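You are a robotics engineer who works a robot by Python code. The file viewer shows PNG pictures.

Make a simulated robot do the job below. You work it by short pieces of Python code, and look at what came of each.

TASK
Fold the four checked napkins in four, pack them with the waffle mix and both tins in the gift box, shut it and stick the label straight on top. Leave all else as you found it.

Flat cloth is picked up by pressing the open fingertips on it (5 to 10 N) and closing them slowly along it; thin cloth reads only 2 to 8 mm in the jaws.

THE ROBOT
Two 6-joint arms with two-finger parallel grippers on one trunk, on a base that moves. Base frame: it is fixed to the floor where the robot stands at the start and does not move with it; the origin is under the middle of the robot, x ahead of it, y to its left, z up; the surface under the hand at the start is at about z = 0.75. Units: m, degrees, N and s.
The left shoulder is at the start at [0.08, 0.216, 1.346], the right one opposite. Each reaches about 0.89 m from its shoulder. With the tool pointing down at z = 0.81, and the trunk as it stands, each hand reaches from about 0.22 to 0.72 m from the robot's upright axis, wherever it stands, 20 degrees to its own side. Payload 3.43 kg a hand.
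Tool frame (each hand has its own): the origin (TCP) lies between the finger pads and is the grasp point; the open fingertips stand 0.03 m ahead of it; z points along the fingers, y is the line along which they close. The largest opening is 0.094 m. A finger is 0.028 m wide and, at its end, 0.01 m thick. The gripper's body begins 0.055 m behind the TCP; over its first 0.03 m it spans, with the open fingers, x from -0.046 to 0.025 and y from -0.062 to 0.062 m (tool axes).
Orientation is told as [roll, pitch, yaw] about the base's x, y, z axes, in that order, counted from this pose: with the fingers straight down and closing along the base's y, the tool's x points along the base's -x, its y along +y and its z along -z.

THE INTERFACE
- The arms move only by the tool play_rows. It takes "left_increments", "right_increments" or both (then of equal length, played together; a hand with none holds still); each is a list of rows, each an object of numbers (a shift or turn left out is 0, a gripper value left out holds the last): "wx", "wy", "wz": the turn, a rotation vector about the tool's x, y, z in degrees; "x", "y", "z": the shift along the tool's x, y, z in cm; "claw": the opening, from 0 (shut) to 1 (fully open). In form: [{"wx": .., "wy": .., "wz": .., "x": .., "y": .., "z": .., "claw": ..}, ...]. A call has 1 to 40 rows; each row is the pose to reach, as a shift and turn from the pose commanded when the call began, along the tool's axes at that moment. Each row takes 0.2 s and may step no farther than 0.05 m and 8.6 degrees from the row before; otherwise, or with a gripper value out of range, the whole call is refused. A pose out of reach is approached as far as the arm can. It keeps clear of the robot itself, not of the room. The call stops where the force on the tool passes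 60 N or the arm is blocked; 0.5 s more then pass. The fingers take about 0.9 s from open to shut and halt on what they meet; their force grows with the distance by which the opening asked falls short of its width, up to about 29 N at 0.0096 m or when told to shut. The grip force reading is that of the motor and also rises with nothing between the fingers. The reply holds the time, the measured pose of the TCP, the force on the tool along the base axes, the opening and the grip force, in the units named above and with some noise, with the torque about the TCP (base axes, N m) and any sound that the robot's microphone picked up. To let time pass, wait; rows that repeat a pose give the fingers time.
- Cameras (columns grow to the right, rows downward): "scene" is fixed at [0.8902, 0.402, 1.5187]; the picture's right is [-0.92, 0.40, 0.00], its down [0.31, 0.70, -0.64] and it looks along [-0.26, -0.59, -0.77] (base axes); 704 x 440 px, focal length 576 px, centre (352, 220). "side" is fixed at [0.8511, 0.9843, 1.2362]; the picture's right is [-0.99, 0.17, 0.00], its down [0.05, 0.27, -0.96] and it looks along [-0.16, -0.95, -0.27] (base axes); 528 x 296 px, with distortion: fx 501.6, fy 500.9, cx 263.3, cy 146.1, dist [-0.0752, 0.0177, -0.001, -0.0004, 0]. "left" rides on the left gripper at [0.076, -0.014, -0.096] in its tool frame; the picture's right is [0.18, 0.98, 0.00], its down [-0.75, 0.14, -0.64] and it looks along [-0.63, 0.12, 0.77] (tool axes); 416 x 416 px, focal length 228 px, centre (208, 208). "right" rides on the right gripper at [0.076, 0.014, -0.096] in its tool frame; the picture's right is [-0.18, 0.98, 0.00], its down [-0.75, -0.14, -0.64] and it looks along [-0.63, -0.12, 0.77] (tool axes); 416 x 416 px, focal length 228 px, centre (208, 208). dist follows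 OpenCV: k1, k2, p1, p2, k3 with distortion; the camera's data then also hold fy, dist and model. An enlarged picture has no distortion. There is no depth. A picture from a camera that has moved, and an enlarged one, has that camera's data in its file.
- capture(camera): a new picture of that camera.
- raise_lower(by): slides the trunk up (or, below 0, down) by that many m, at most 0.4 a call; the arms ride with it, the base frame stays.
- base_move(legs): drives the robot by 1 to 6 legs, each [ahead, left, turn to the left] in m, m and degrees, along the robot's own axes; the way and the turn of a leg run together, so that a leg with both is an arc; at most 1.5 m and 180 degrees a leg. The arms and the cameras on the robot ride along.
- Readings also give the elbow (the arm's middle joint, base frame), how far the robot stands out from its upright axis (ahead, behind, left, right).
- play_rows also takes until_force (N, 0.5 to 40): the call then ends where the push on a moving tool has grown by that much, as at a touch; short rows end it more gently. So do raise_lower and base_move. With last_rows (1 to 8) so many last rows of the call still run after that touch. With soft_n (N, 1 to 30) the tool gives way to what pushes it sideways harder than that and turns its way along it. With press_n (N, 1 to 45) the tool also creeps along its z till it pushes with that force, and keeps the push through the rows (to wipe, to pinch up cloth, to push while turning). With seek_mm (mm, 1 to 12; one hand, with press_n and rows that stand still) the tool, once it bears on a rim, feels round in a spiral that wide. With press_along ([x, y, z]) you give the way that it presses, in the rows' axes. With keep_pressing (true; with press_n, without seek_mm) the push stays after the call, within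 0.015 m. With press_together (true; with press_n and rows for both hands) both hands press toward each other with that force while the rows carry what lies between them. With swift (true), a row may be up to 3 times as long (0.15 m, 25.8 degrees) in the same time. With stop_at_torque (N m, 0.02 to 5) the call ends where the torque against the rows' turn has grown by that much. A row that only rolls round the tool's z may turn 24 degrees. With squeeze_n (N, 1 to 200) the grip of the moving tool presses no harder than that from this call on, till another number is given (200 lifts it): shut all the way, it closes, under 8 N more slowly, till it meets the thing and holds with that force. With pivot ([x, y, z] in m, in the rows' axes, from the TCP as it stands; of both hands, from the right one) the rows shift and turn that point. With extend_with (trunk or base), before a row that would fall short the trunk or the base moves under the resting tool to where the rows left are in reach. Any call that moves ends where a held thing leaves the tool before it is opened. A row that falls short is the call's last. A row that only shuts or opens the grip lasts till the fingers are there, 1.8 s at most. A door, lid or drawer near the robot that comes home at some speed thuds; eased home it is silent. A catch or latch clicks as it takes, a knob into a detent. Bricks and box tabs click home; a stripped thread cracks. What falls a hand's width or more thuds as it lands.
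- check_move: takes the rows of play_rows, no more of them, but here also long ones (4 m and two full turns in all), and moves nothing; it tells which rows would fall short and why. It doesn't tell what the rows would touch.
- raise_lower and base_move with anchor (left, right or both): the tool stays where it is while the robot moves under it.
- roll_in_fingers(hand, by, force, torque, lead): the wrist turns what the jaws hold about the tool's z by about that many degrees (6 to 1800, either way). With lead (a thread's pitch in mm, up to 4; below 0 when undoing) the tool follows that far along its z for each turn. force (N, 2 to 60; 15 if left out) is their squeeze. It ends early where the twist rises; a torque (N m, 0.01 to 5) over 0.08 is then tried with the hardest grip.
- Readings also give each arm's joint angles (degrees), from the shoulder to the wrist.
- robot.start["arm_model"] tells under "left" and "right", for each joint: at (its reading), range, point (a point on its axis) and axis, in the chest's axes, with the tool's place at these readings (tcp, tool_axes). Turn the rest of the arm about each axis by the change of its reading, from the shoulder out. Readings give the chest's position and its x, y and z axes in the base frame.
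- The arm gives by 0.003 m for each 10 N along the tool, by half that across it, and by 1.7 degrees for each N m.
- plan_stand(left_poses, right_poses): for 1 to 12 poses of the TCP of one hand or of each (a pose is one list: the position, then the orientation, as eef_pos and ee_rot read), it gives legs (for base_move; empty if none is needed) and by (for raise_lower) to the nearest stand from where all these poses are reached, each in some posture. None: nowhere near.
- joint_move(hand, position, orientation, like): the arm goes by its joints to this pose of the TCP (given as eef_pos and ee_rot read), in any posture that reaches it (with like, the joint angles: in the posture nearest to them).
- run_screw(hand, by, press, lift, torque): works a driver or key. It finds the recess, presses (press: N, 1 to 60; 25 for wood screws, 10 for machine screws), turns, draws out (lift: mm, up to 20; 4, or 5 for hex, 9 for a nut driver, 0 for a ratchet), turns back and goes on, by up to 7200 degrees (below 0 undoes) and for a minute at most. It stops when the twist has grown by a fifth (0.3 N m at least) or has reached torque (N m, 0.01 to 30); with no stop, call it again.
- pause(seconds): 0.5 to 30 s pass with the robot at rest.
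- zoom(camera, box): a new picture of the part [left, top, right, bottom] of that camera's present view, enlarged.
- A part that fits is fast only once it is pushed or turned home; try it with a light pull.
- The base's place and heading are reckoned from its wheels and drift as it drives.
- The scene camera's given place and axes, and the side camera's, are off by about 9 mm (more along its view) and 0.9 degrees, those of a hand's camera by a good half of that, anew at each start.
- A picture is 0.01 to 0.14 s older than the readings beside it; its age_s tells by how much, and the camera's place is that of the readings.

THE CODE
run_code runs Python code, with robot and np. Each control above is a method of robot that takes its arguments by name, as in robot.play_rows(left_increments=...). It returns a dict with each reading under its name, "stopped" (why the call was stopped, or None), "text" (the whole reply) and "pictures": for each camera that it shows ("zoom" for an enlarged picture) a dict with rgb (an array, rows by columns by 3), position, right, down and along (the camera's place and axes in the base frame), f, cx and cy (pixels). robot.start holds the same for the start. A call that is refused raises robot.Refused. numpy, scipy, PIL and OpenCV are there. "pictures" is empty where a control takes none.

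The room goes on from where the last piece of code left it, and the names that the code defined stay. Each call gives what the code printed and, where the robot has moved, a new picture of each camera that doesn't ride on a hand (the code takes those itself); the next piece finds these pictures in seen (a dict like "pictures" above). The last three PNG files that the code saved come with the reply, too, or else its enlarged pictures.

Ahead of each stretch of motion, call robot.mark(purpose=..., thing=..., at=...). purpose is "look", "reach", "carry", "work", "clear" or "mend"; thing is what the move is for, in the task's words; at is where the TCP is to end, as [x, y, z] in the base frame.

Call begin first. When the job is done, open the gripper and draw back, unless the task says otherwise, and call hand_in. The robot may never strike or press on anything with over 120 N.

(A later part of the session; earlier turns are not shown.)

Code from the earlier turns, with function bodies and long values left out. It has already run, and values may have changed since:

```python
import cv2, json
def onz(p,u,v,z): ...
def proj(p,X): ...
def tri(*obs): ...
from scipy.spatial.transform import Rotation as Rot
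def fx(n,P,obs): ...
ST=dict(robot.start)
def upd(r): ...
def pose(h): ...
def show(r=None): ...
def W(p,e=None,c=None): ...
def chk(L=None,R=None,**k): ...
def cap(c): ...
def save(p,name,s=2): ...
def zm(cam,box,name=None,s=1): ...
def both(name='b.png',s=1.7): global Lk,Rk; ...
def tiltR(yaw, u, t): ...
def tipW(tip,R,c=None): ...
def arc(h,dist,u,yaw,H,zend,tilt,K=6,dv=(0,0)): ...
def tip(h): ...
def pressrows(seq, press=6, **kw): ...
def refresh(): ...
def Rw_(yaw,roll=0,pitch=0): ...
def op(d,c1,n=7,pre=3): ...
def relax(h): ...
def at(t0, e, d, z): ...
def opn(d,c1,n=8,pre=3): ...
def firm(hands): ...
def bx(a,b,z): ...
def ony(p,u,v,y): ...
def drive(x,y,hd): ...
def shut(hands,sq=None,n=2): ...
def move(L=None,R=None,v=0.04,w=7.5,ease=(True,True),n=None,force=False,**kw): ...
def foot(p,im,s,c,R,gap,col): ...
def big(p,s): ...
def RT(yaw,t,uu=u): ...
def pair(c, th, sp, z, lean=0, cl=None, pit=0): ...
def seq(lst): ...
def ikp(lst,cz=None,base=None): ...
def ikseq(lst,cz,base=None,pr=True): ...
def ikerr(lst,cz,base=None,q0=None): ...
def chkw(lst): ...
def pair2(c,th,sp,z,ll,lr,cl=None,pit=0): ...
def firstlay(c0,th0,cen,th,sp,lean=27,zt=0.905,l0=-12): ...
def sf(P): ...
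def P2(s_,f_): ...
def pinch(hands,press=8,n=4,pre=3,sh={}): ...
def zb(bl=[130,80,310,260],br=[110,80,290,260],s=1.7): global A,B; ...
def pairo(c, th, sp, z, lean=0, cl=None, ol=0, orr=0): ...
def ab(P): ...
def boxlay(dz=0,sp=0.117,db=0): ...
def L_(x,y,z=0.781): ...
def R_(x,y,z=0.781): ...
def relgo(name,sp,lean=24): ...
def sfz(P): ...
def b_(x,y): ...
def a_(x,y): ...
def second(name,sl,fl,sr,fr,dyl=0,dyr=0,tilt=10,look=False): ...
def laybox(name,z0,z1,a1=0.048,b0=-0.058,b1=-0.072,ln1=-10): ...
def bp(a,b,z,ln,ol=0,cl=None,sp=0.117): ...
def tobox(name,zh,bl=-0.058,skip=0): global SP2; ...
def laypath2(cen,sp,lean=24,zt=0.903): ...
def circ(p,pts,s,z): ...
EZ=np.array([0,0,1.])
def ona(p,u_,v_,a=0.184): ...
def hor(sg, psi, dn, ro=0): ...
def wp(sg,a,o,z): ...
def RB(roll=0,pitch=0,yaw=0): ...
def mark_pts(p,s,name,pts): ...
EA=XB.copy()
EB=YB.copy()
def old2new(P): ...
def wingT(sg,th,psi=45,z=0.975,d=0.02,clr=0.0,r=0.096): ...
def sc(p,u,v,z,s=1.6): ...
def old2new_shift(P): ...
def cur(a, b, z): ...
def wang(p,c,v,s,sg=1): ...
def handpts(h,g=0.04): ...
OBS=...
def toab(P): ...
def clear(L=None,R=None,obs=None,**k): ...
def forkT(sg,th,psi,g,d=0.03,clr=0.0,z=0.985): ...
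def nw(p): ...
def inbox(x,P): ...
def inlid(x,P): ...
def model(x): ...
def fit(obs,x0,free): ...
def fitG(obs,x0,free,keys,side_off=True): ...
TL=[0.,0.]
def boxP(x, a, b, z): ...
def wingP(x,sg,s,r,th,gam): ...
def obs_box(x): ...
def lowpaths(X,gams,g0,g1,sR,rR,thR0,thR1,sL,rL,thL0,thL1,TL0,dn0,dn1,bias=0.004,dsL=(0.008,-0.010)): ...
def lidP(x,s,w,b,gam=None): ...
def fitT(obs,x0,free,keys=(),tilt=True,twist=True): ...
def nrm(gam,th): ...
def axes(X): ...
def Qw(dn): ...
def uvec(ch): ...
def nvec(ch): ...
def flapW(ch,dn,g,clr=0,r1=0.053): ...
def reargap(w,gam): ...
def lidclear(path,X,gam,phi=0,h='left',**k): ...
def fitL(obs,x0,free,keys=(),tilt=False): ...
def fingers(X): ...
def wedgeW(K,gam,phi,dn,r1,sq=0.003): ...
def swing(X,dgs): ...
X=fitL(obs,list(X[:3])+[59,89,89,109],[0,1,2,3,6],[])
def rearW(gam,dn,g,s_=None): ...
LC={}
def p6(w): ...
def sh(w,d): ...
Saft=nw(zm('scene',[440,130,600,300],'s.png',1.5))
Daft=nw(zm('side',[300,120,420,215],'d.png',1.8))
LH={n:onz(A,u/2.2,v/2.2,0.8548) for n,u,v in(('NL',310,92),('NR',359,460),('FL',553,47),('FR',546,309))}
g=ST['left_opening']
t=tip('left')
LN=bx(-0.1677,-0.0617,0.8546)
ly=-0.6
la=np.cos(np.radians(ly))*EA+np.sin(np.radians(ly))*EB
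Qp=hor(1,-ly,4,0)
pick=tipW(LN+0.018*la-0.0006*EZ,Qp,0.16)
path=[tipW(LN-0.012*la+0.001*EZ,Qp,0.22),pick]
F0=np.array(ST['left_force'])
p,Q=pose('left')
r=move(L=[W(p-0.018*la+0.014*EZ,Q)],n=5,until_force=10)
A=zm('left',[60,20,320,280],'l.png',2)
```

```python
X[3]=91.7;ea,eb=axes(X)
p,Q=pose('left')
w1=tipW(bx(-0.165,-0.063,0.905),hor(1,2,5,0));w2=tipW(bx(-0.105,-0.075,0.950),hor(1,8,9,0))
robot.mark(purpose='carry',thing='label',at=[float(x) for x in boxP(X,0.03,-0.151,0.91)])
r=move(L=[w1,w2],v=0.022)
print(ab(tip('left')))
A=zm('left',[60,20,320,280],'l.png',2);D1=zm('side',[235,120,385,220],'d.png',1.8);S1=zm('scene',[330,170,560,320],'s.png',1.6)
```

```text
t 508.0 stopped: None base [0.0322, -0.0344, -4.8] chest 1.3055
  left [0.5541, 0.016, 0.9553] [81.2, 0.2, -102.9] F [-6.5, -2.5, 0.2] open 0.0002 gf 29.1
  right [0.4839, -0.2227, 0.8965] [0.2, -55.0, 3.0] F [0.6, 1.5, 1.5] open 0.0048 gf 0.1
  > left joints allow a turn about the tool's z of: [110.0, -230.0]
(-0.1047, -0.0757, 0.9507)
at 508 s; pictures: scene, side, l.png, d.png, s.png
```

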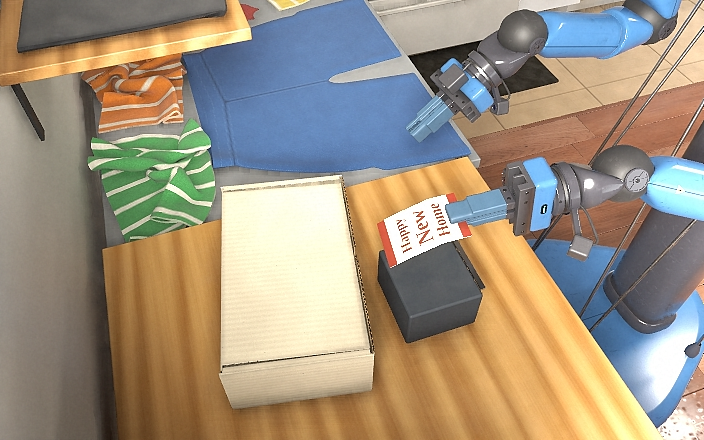

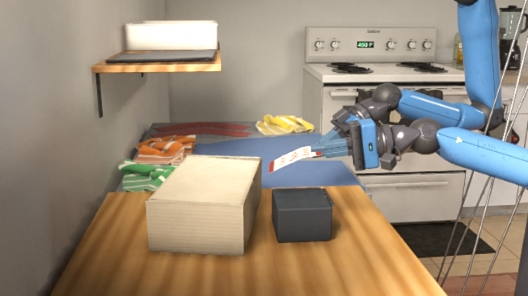

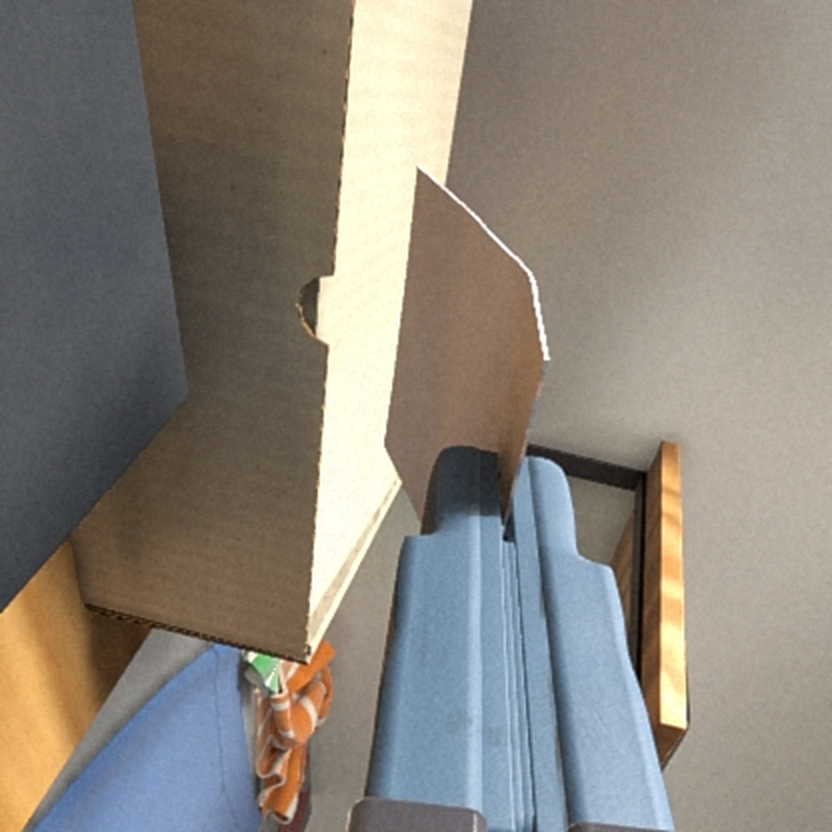

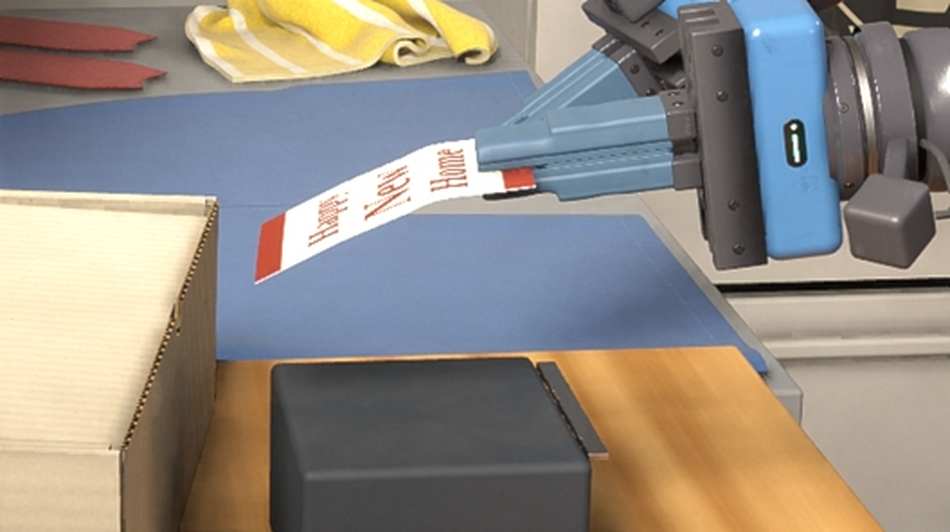

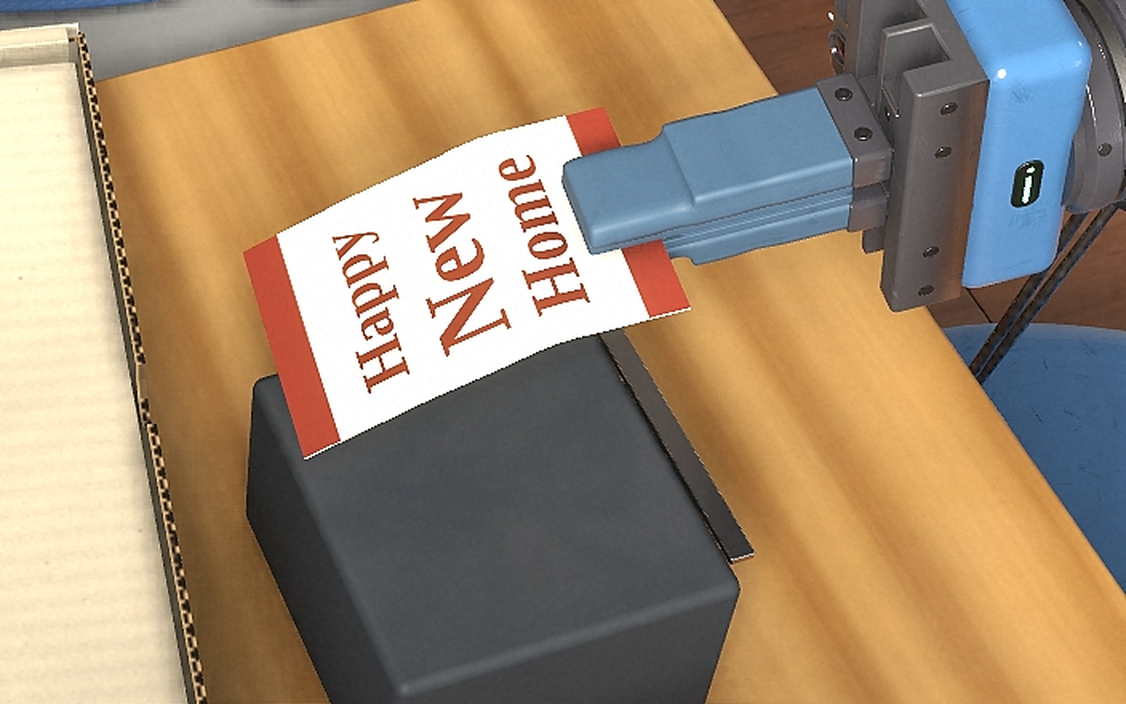

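```python
a1,d1=nw(S1),nw(D1)
LP={}
for nm,sv,dv,hv in(('NL',(691,309),(534,190),(547,358)),('FL',(304,459),(255,283),(417,168)),('FR',(244,253),(262,224),(385,441)),('J1L',(556,344),(437,196),(530,272))):
    P,e=tri((a1,sv[0]/1.6,sv[1]/1.6),(d1,dv[0]/1.8,dv[1]/1.8));P2,e2=tri((a1,sv[0]/1.6,sv[1]/1.6),(d1,dv[0]/1.8,dv[1]/1.8),(A,hv[0]/2,hv[1]/2));LP[nm]=P
    p,Q=pose('left');print(nm,ab(P),e,ab(P2),e2,'in tool from tip',(Q.T@(P-tip('left'))).round(4))
NR=onz(a1,604/1.6,108/1.6,LP['NL'][2]);print('NR',ab(NR),(Q.T@(NR-tip('left'))).round(4))
for nm,d in(('near edge',LP['NL']-NR),('far edge',LP['FL']-LP['FR'])): print(nm,'len %.4f yaw %.2f'%(np.linalg.norm(d),np.degrees(np.arctan2(-d@EA,d@EB))))
print('hand yaw %.2f'%np.degrees(np.arctan2(-Q[:,0]@EA,Q[:,0]@EB)))
S2=zm('scene',[200,160,400,285],'s2.png',1.6);S3=zm('scene',[200,295,400,420],'s3.png',1.6);D2=zm('side',[140,140,290,260],'d2.png',2.0)
```

```text
NL (-0.1175, -0.0338, 0.9517) [0.0003, 0.0003] (-0.1175, -0.0339, 0.9529) [0.0007, 0.0013, 0.0019] in tool from tip [ 0.0395 -0.002  -0.0186]
FL (-0.0135, -0.0472, 0.9137) [0.0004, 0.0004] (-0.014, -0.0493, 0.9132) [0.0016, 0.0002, 0.0017] in tool from tip [ 0.0412 -0.0235  0.0908]
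FR (-0.0242, -0.1214, 0.9138) [0.0002, 0.0002] (-0.0244, -0.1223, 0.9137) [0.0007, 0.0001, 0.0008] in tool from tip [-0.0337 -0.0231  0.091 ]
J1L (-0.0804, -0.037, 0.949) [0.0008, 0.0008] (-0.0813, -0.0392, 0.9482) [0.0016, 0.0006, 0.0011] in tool from tip [0.0418 0.001  0.0185]
NR (-0.1282, -0.1086, 0.9517) [-0.036  -0.0017 -0.0183]
near edge len 0.0755 yaw -8.11
far edge len 0.0749 yaw -8.17
hand yaw -8.35
at 508 s; pictures: s2.png, s3.png, d2.png
```

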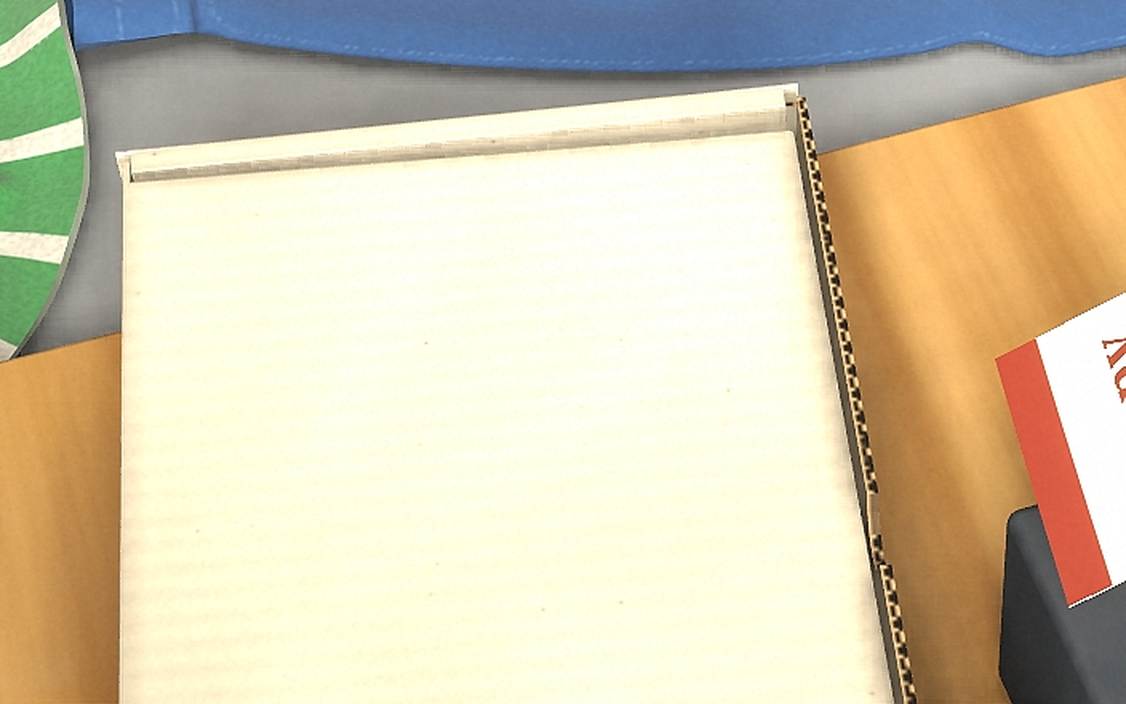

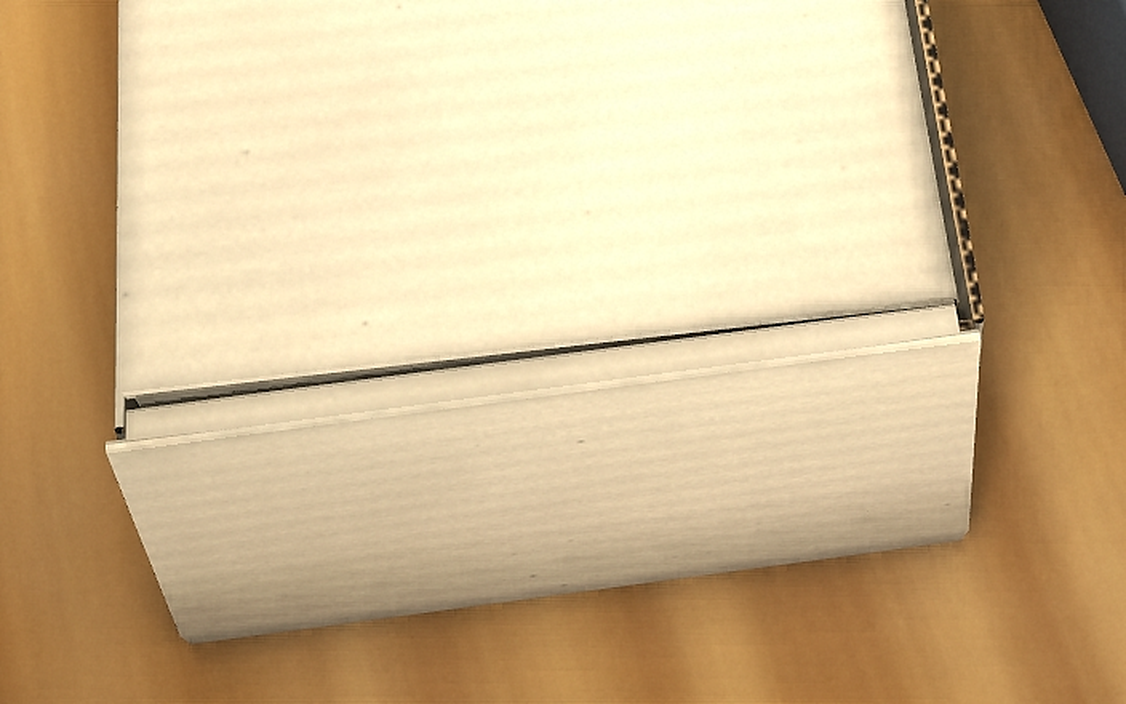

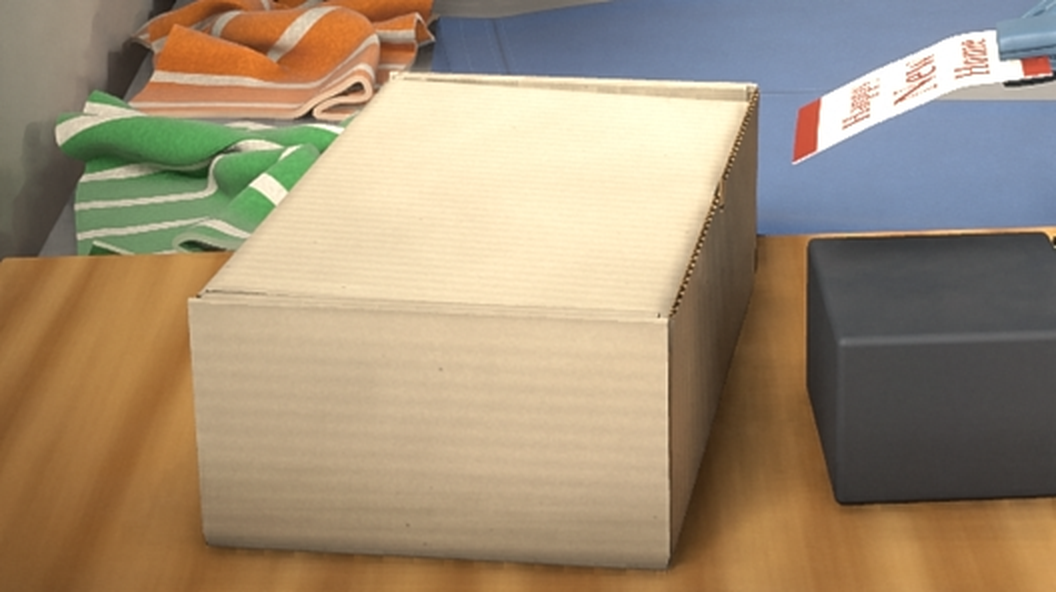

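```python
a2,a3,d2=nw(S2),nw(S3),nw(D2);BCn={}
for nm,p_,(u,v),(u2,v2) in(('BR',a2,(116,152),(392,72)),('FR',a2,(798,84),(755,84)),('BL',a3,(106,446),(189,298)),('FL',a3,(980,336),(668,320))):
    P,e=tri((p_,u/1.6,v/1.6),(d2,u2/2,v2/2));BCn[nm]=onz(p_,u/1.6,v/1.6,0.886);print(nm,ab(P),e,ab(BCn[nm]))
Cb=sum(BCn.values())/4
ys=[np.degrees(np.arctan2(-d@EA,d@EB)) for d in(BCn['FL']-BCn['FR'],BCn['BL']-BCn['BR'])]+[np.degrees(np.arctan2(d@EB,d@EA)) for d in(BCn['BL']-BCn['FL'],BCn['BR']-BCn['FR'])]
print('yaws',np.round(ys,2),'centre',ab(Cb))
yawB=float(np.average(ys,weights=[3,3,1,1]));cc=toab(Cb)[0]
X=np.array([cc[0]-0.0925,cc[1]+0.151,yawB,92.5,89,89,90]);TL[:]=[0,0];ea,eb=axes(X);print(X.round(4))
for nm,p_,u,v in(('lid FR',a2,791,131),('lid FL',a3,955,299),('lid BL',a3,124,397),('lid BR',a2,124,183)): print(nm,inbox(X,onz(p_,u/1.6,v/1.6,0.880 if 'F' in nm else 0.888)).round(4))
from scipy.optimize import minimize
ls=0.0377;l1=0.0192
def zl(a): return 0.8813+0.049*(a-0.049)
def chain(ta,tz,dn):
    t1=np.radians(dn);J1=np.array([ta+l1*np.cos(t1),tz-l1*np.sin(t1)])
    def pts(v): J2=J1+ls*np.array([np.cos(v[0]),-np.sin(v[0])]);return J2,J2+ls*np.array([np.cos(v[1]),-np.sin(v[1])])
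    k=0.105*57.3
    def E(v): J2,J3=pts(v);return 0.5*k*((v[0]-t1)**2+(v[1]-v[0])**2)+((J1[1]+J2[1])/2+(J2[1]+J3[1])/2-2*J1[1])/ls
    r=minimize(E,[t1,t1],constraints=[dict(type='ineq',fun=lambda v:[(q[1]-zl(q[0]))*100 for q in pts(v)])],method='SLSQP');return J1,*pts(r.x),np.degrees(r.x)
print([np.round(c,4) for c in chain(-0.1,0.9507,9)])
AF=0.0925+0.0566+0.0005
lay=[]
for h,dn in((0.044,10),(0.036,11),(0.027,15),(0.018,21),(0.0125,27)):
    ta=0.06
    for _ in range(4):
        tz=zl(ta)+h;c=chain(ta,tz,dn);ta+=AF-c[2][0]
    print(h,dn,round(ta,4),round(tz,4),[round(q[1]-zl(q[0]),4) for q in c[:3]],c[3].round(0));lay.append((ta,tz,dn))
```

```text
BR (0.1639, -0.2895, 0.8864) [0.0006, 0.0006] (0.1644, -0.2898, 0.886)
FR (-0.0166, -0.2531, 0.8861) [0.0004, 0.0004] (-0.017, -0.2532, 0.886)
BL (0.2239, 0.0109, 0.8864) [0.0005, 0.0005] (0.2245, 0.0108, 0.886)
FL (0.043, 0.0473, 0.8851) [0.0005, 0.0005] (0.0436, 0.0477, 0.886)
yaws [-11.38 -11.29 -11.53 -11.38] centre (0.1039, -0.1211, 0.886)
[  0.0114   0.0299 -11.3654  92.5     89.      89.      90.    ]
lid FR [ 0.0036 -0.2926  0.88  ]
lid FL [ 0.0034 -0.0098  0.88  ]
lid BL [ 0.1807 -0.0075  0.888 ]
lid BR [ 0.1825 -0.2906  0.888 ]
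[array([-0.081 ,  0.9477]), array([-0.0471,  0.9312]), array([-0.0145,  0.9123]), array([25.963 , 30.0825])]
0.044 10 0.0647 0.9261 [np.float64(0.0397), np.float64(0.0211), np.float64(0.0001)] [27. 31.]
0.036 11 0.0607 0.9179 [np.float64(0.0314), np.float64(0.0159), np.float64(0.0)] [21. 22.]
0.027 15 0.0578 0.9087 [np.float64(0.0211), np.float64(0.0092), np.float64(0.0)] [16. 11.]
0.018 21 0.0569 0.8997 [np.float64(0.0102), np.float64(0.0018), np.float64(0.0)] [10. -0.]
0.0125 27 0.0572 0.8942 [np.float64(0.0029), np.float64(0.0), np.float64(0.0)] [ 2. -3.]
at 508 s; pictures: none, as the robot has not moved
```

```python
BLb=-0.1535
def labW(ta,tz,dn,c=0): return tipW(boxP(X,ta,BLb,tz),hor(1,-X[2]+0.2,dn,0),c)
hover=labW(lay[0][0],lay[0][1]+0.009,10)
def presR(a,b,h,g=0.028,psi=50,dn=50):
    # fingertips' lower edges over box point (a,b), h above the lid, closing axis parallel to the lid
    Q=hor(-1,psi+X[2],dn,90);nl=EZ-0.049*ea;nl/=np.linalg.norm(nl);Rl=Rot.from_rotvec(np.cross(EZ,nl)).as_matrix();Q=Rl@Q
    return tipW(boxP(X,a,b,zl(a)+h)-0.0125*Q[:,0],Q,g/0.094)
readyR=presR(0.095,-0.225,0.045)
pL_=[labW(-0.01,0.951,10),hover];pR_=[tipW(boxP(X,-0.03,-0.33,0.945),hor(-1,24,44,90),0.2),readyR]
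ob={'disp':OBS['disp'],'shelf':OBS['shelf'],'box':((0.02,0.22),(-0.29,0.04),(0.78,0.886))}
clear(L=pL_,R=pR_,obs=ob,v=0.035);chk(L=pL_,R=pR_,v=0.035)
endp=[[labW(*lay[-1]),presR(0.112,-0.151,0.0)]];print(ikerr(endp,1.3055));print(chkw([[hover,readyR]]+endp))
clear(L=[labW(*lay[-1])],R=[presR(0.112,-0.151,0.0)],obs=ob,start={'left':hover[:2],'right':readyR[:2]})
robot.mark(purpose='carry',thing='label',at=[float(x) for x in labW(*lay[-1])[0]])
r=move(L=pL_,R=pR_,v=0.035)
print(inbox(X,tip('left')).round(4))
D1=zm('side',[140,110,300,230],'d.png',2);S1=zm('scene',[200,160,420,380],'s.png',1.6);both('b.png')
```

```text
11 rows {'l:disp': (0.032, 10), 'l:box': (0.032, 10), 'hands': 0.022}
11 rows: every row is in reach
[[(87, -40, -82, 0.0), (51, -56, -27, 0.0)]]
every row is in reach
4 rows {'l:disp': (0.021, 3), 'l:box': (0.0, 3), 'r:box': (0.0, 3), 'hands': 0.002}
t 511.6 stopped: None base [0.0322, -0.0344, -4.8] chest 1.3055
  left [0.7316, -0.0385, 0.9395] [79.7, 0.1, -105.8] F [-4.2, -3.3, 1.7] open 0.0002 gf 28.6
  right [0.7594, -0.1297, 0.9595] [-2.9, -41.6, 35.7] F [0.5, 0.3, 1.7] open 0.029 gf 0.1
  > left joints allow a turn about the tool's z of: [100.0, -240.0]
  > right joints allow a turn about the tool's z of: [200.0, -140.0]
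[ 0.0645 -0.1528  0.9341]
at 512 s; pictures: scene, side, d.png, s.png, b.png
```

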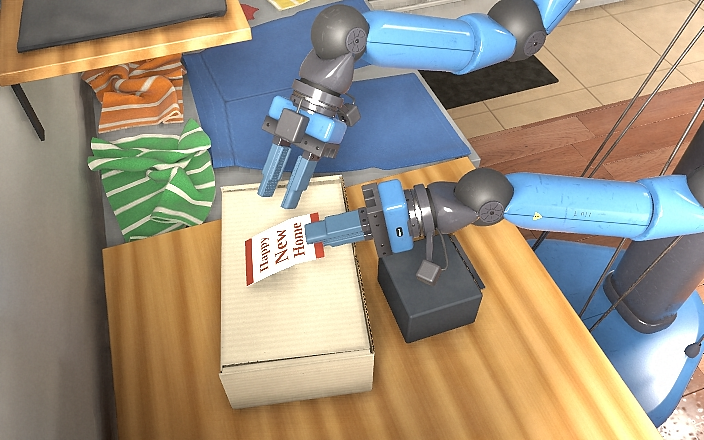

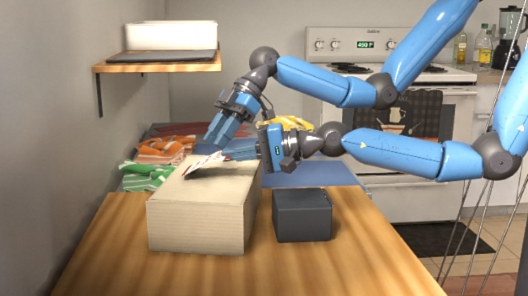

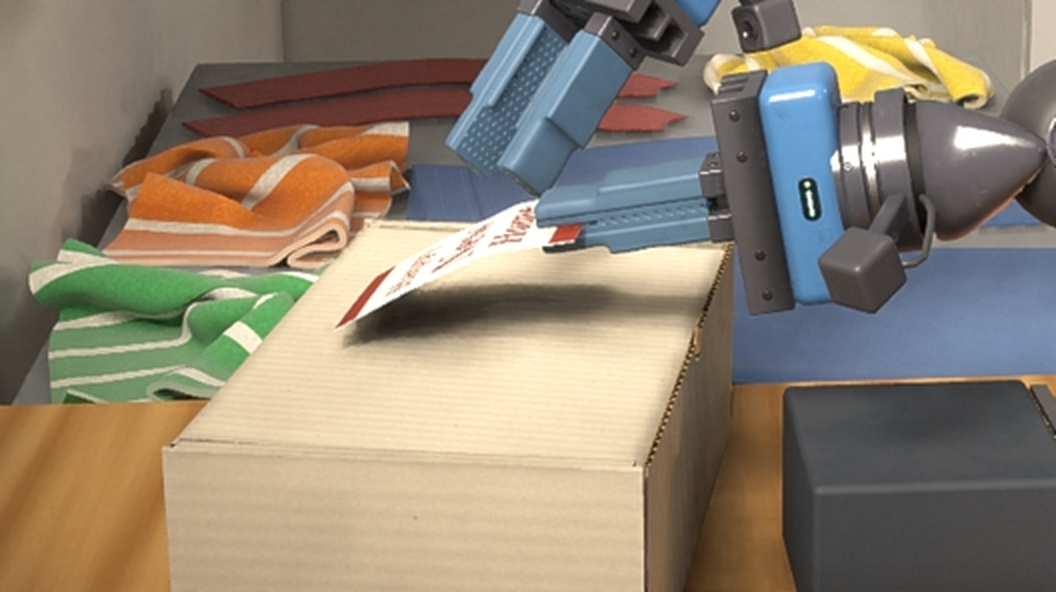

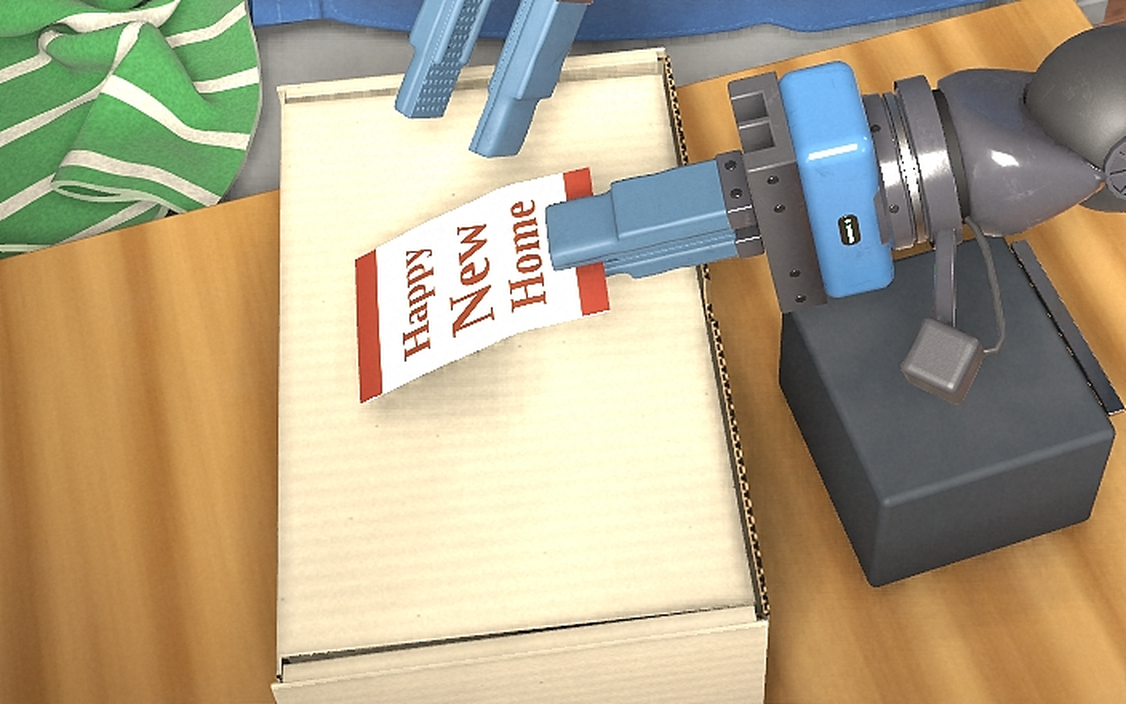

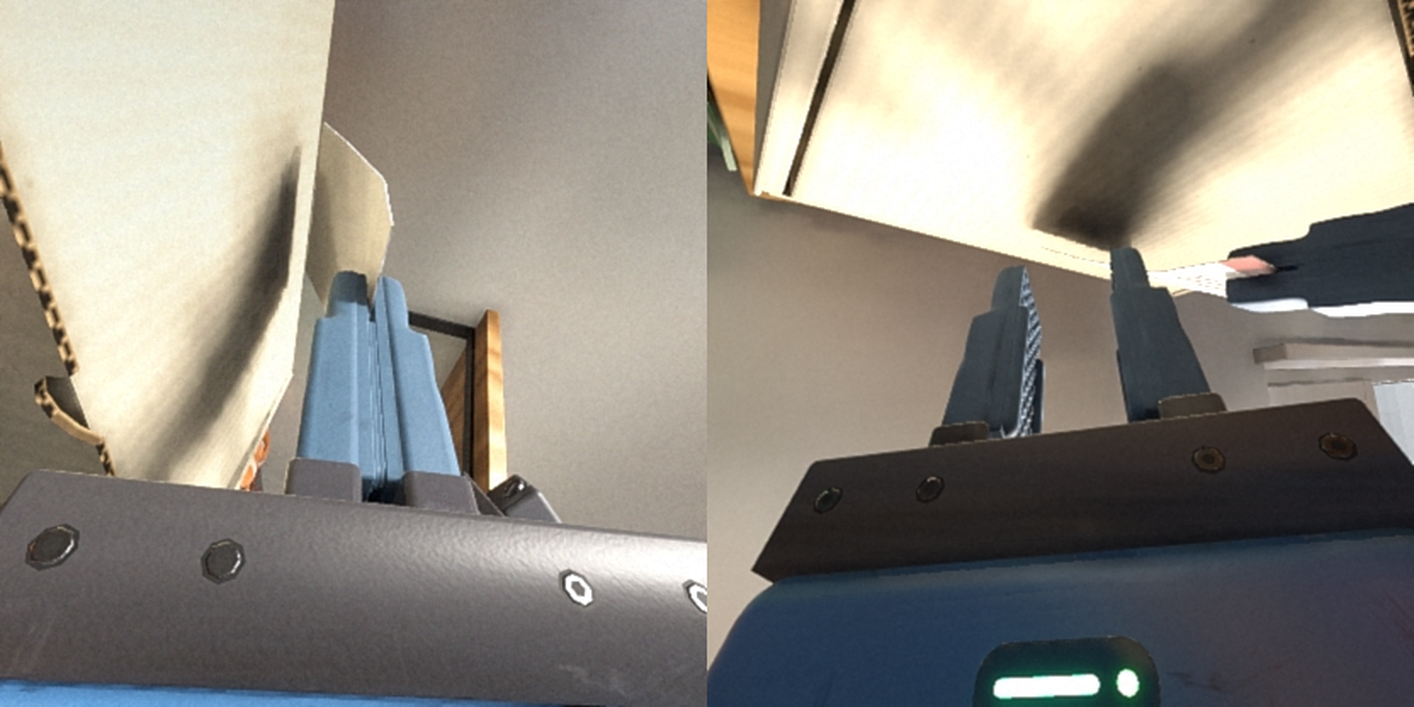

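```python
a1,d1=nw(S1),nw(D1)
FLp,e=tri((a1,361/1.6,403/1.6),(d1,336/2,328/2));FRp=onz(a1,356/1.6,260/1.6,FLp[2]);NLp,e2=tri((a1,609/1.6,310/1.6),(d1,575/2,243/2));NRp=onz(a1,588/1.6,167/1.6,NLp[2])
q={n:inbox(X,P) for n,P in(('FL',FLp),('FR',FRp),('NL',NLp),('NR',NRp))};print({n:v.round(4) for n,v in q.items()},e,e2)
print('far edge yaw %.2f near %.2f'%tuple(np.degrees(np.arctan2(-(q[i]-q[j])[0],(q[i]-q[j])[1])) for i,j in(('FL','FR'),('NL','NR'))),'centre b',np.mean([v[1] for v in q.values()]))
for a_,psi,dn,g in((0.112,50,50,0.028),(0.114,62,50,0.02),(0.114,70,50,0.02),(0.114,70,42,0.02),(0.114,62,60,0.02)):
    w=presR(a_,-0.151,0,g,psi,dn);print(a_,psi,dn,ikerr([[None,w]],1.3055),end=' ');clear(L=[labW(*lay[-1])],R=[w],obs={'shelf':OBS['shelf'],'rw':((0.0,0.2),(-0.30,-0.25),(0.78,0.886))},start={'left':labW(*lay[-1])[:2],'right':readyR[:2]})
```

```text
{'FL': array([ 0.1475, -0.1111,  0.8967]), 'FR': array([ 0.1488, -0.185 ,  0.8967]), 'NL': array([ 0.045 , -0.1139,  0.9364]), 'NR': array([ 0.0464, -0.1892,  0.9364])} [0.0008, 0.0008] [0.0008, 0.0008]
far edge yaw 1.00 near 1.06 centre b -0.14980663920459822
0.112 50 50 [[(51, -56, -27, 0.0)]] 4 rows {'r:rw': (0.039, 2), 'hands': 0.001}
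0.114 62 50 [[(43, -58, -44, 0.0)]] 4 rows {'r:rw': (0.029, 3), 'hands': 0.009}
0.114 70 50 [[(34, -59, -56, 0.0)]] 5 rows {'r:shelf': (0.04, 4), 'r:rw': (0.028, 4), 'hands': 0.012}
0.114 70 42 [[(39, -57, -62, 0.0)]] 5 rows {'r:shelf': (0.032, 4), 'r:rw': (0.007, 4), 'hands': 0.013}
0.114 62 60 [[(28, -60, -40, 0.0)]] 4 rows {'hands': 0.007}
at 512 s; pictures: none, as the robot has not moved
```

```python
BLb=-0.1545
def labW(ta,tz,dn,c=0): return tipW(boxP(X,ta+0.001,BLb,tz),hor(1,-X[2]+0.8,dn,0),c)
path=[labW(*l) for l in lay]
wp_=presR(0.130,-0.160,0,0.0,58,50);print(ikerr([[None,wp_]],1.3055));clear(L=[path[-1]],R=[wp_],obs={'shelf':OBS['shelf']},start={'left':path[-1][:2],'right':readyR[:2]})
clear(L=path,R=[W(None)]*5,obs={'disp':OBS['disp']},v=0.008,w=3)
robot.mark(purpose='carry',thing='label',at=[float(x) for x in path[-1][0]])
r=move(L=path,v=0.008,w=3)
print(inbox(X,tip('left')).round(4))
D1=zm('side',[165,140,265,200],'d.png',2);S1=zm('scene',[200,160,420,380],'s.png',1.6);both('b.png')
```

```text
[[(40, -55, -41, 0.0)]]
4 rows {'hands': 0.014}
9 rows {'l:disp': (0.014, 3), 'hands': 0.023}
t 514.0 stopped: None base [0.0322, -0.0344, -4.8] chest 1.3055
  left [0.7276, -0.0385, 0.9077] [63.1, -0.1, -106.8] F [-3.6, -2.6, 1.3] open 0.0002 gf 29.0
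  right [0.7593, -0.1296, 0.9596] [-2.9, -41.6, 35.7] F [0.6, 0.4, 1.8] open 0.029 gf 0.1
  > left joints allow a turn about the tool's z of: [90.0, -250.0]
[ 0.0579 -0.1544  0.8941]
at 514 s; pictures: scene, side, d.png, s.png, b.png
```

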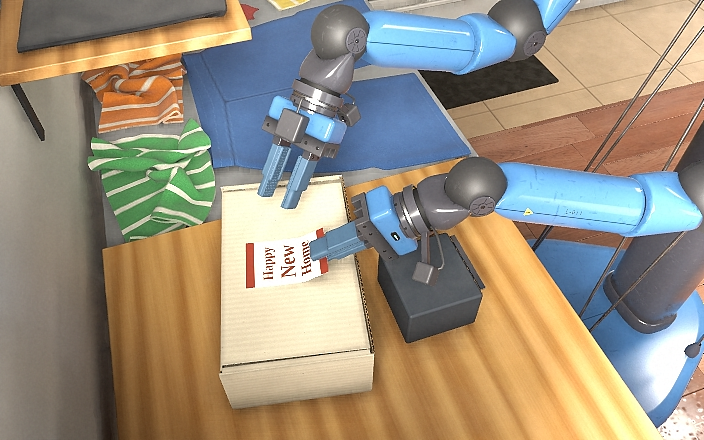

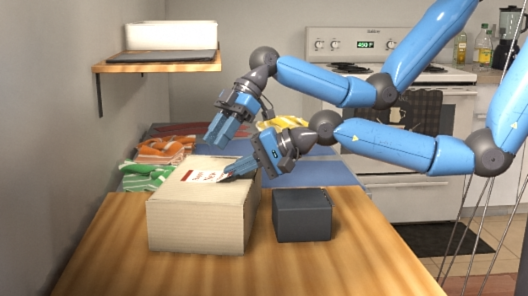

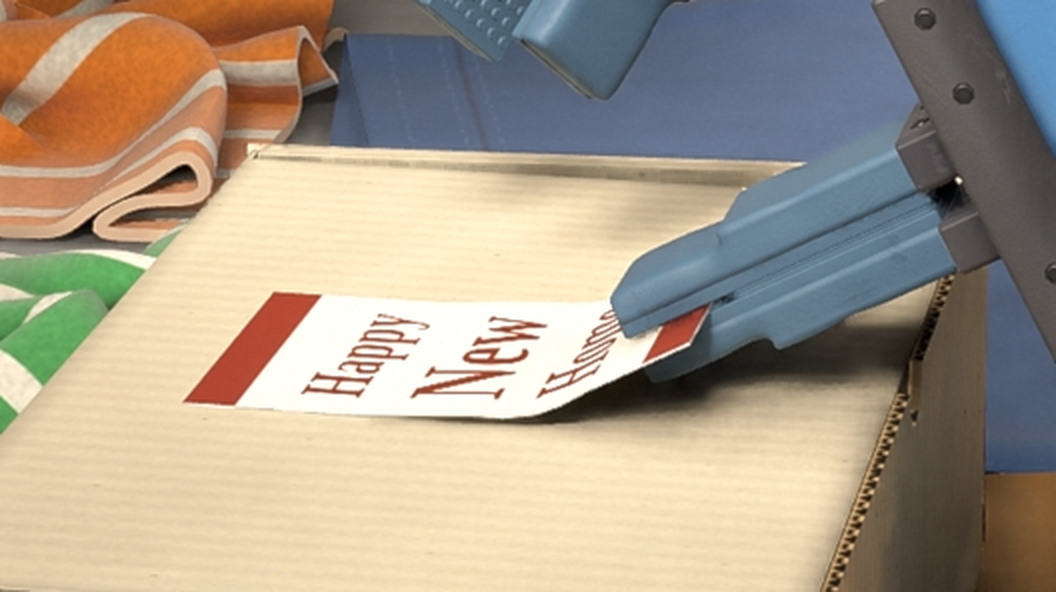

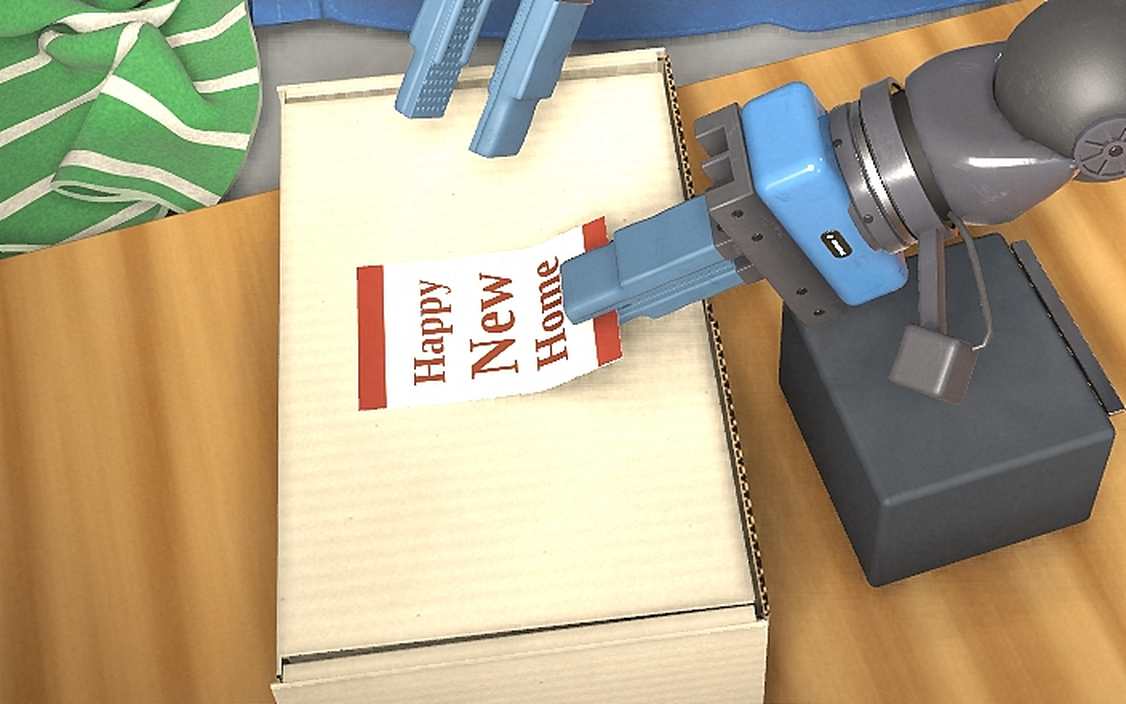

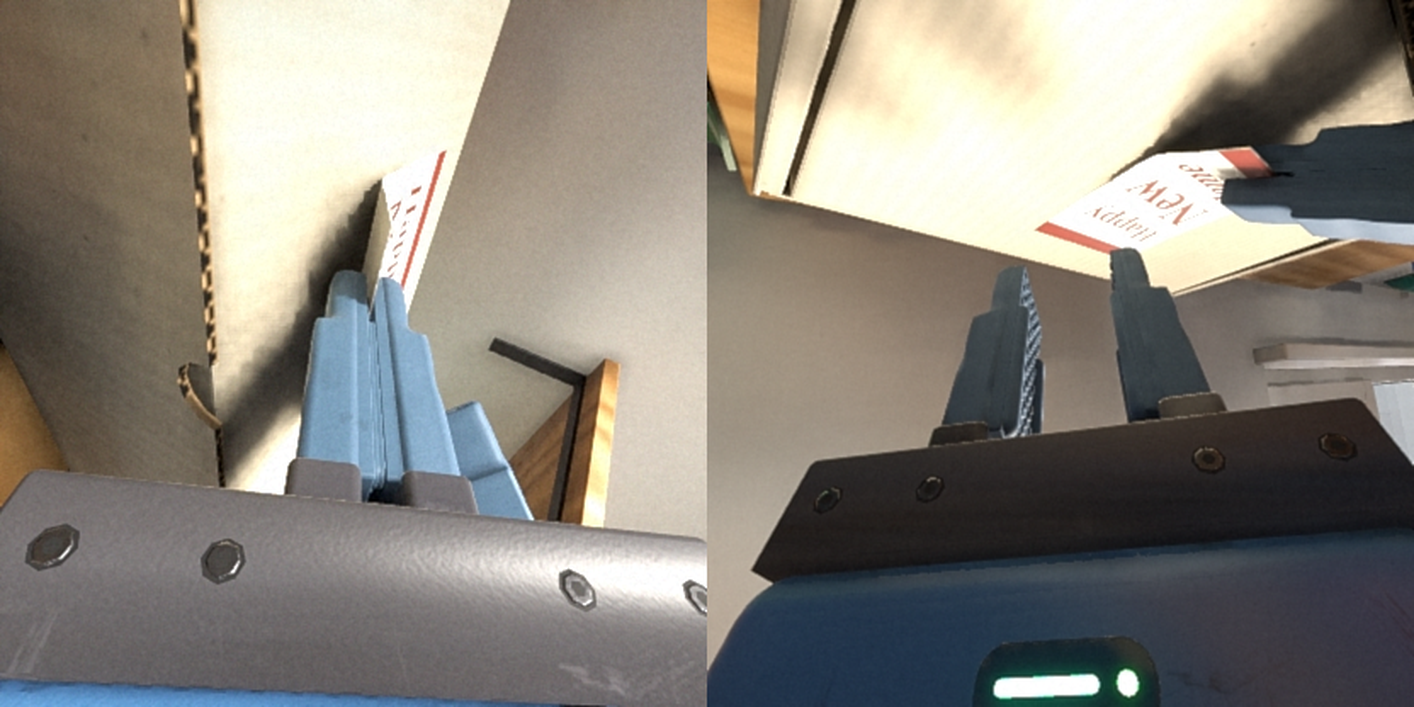

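```python
S1=zm('scene',[225,222,345,297],'s.png',1.6);a1=nw(S1)
def subedge(p,P0,P1,ch=None,half=6,n=25):
    # refine a straight edge between two pixel points; returns world points on the lid plane
    im=p['rgb'].astype(float);gr=cv2.GaussianBlur(im[...,1] if ch is None else ch,(0,0),0.8);P0,P1=np.array(P0,float),np.array(P1,float);d=(P1-P0)/np.linalg.norm(P1-P0);nn=np.array([-d[1],d[0]]);out=[]
    for t in np.linspace(0.08,0.92,n):
        c=P0+t*(P1-P0);ss=np.arange(-half,half+.01,0.25);pts=c+ss[:,None]*nn
        v=cv2.remap(gr.astype(np.float32),pts[:,0].astype(np.float32)[None],pts[:,1].astype(np.float32)[None],cv2.INTER_LINEAR)[0];g=np.abs(np.gradient(v));i=np.argmax(g);out.append(pts[i])
    return np.array(out)
def onlid(p,u,v):
    z=0.886
    for _ in range(3): q=inbox(X,onz(p,u,v,z));z=zl(q[0])+0.0005
    return q
def edge_ab(p,P0,P1,**k):
    q=np.array([onlid(p,*x) for x in subedge(p,P0,P1,**k)]);c=np.polyfit(q[:,1],q[:,0],1);return 'a %.4f yaw %.2f'%(np.polyval(c,-0.151),-np.degrees(np.arctan(c[0])))
import cv2
f0=proj(a1,boxP(X,0.15,-0.113,zl(0.15)));f1=proj(a1,boxP(X,0.15,-0.189,zl(0.15)));print(f0*1.6,f1*1.6)
```

```text
[202.0919 630.4218] [191.4369 204.5271]
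at 514 s; pictures: s.png
```

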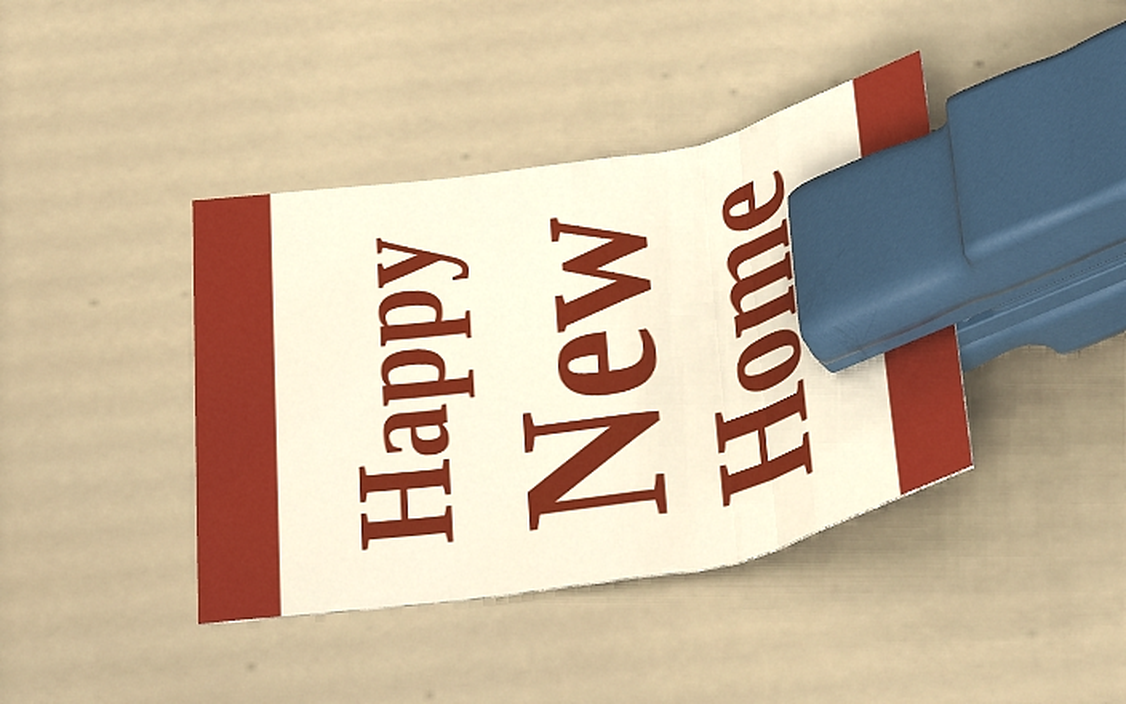

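```python
wa=presR(0.131,-0.160,0.012,0.0,58,50);wb=presR(0.131,-0.160,-0.007,0.0,58,50)
robot.mark(purpose='work',thing='label: press it onto the lid',at=[float(x) for x in presR(0.131,-0.160,0,0.0,58,50)[0]])
F0=np.array(ST['right_force'])
r=move(R=[presR(0.122,-0.178,0.032,0.005,56,50),wa],v=0.025,ease=(True,False),quiet=True)
r=move(R=[wb],n=6,until_force=8,ease=(False,False))
print(inbox(X,tip('right')+0.0125*pose('right')[1][:,0]).round(4),zl(0.131))
D1=zm('side',[165,140,265,200],'d.png',2);S1=zm('scene',[200,160,420,380],'s.png',1.6)
```

```text
t 517.7 stopped: stopped in row 6 (right hand): the force on the tool changed by as much as was asked; the commanded pose now lies on the row's line, as far along as the tool got base [0.0322, -0.0344, -4.8] chest 1.3055
  left [0.7277, -0.0385, 0.9073] [63.1, -0.1, -106.8] F [-3.8, -3.0, 1.6] open 0.0002 gf 28.9
  right [0.8136, -0.078, 0.9174] [-3.3, -41.6, 44.1] F [-0.7, 1.0, 2.7] open 0.0 gf 6.9
  > right joints allow a turn about the tool's z of: [210.0, -130.0]
  > stopped in row 6 (right hand): the force on the tool changed by as much as was asked; the commanded pose now lies on the row's line, as far along as the tool got
[ 0.1315 -0.1601  0.8867] 0.8853179999999999
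at 518 s; pictures: scene, side, d.png, s.png
```

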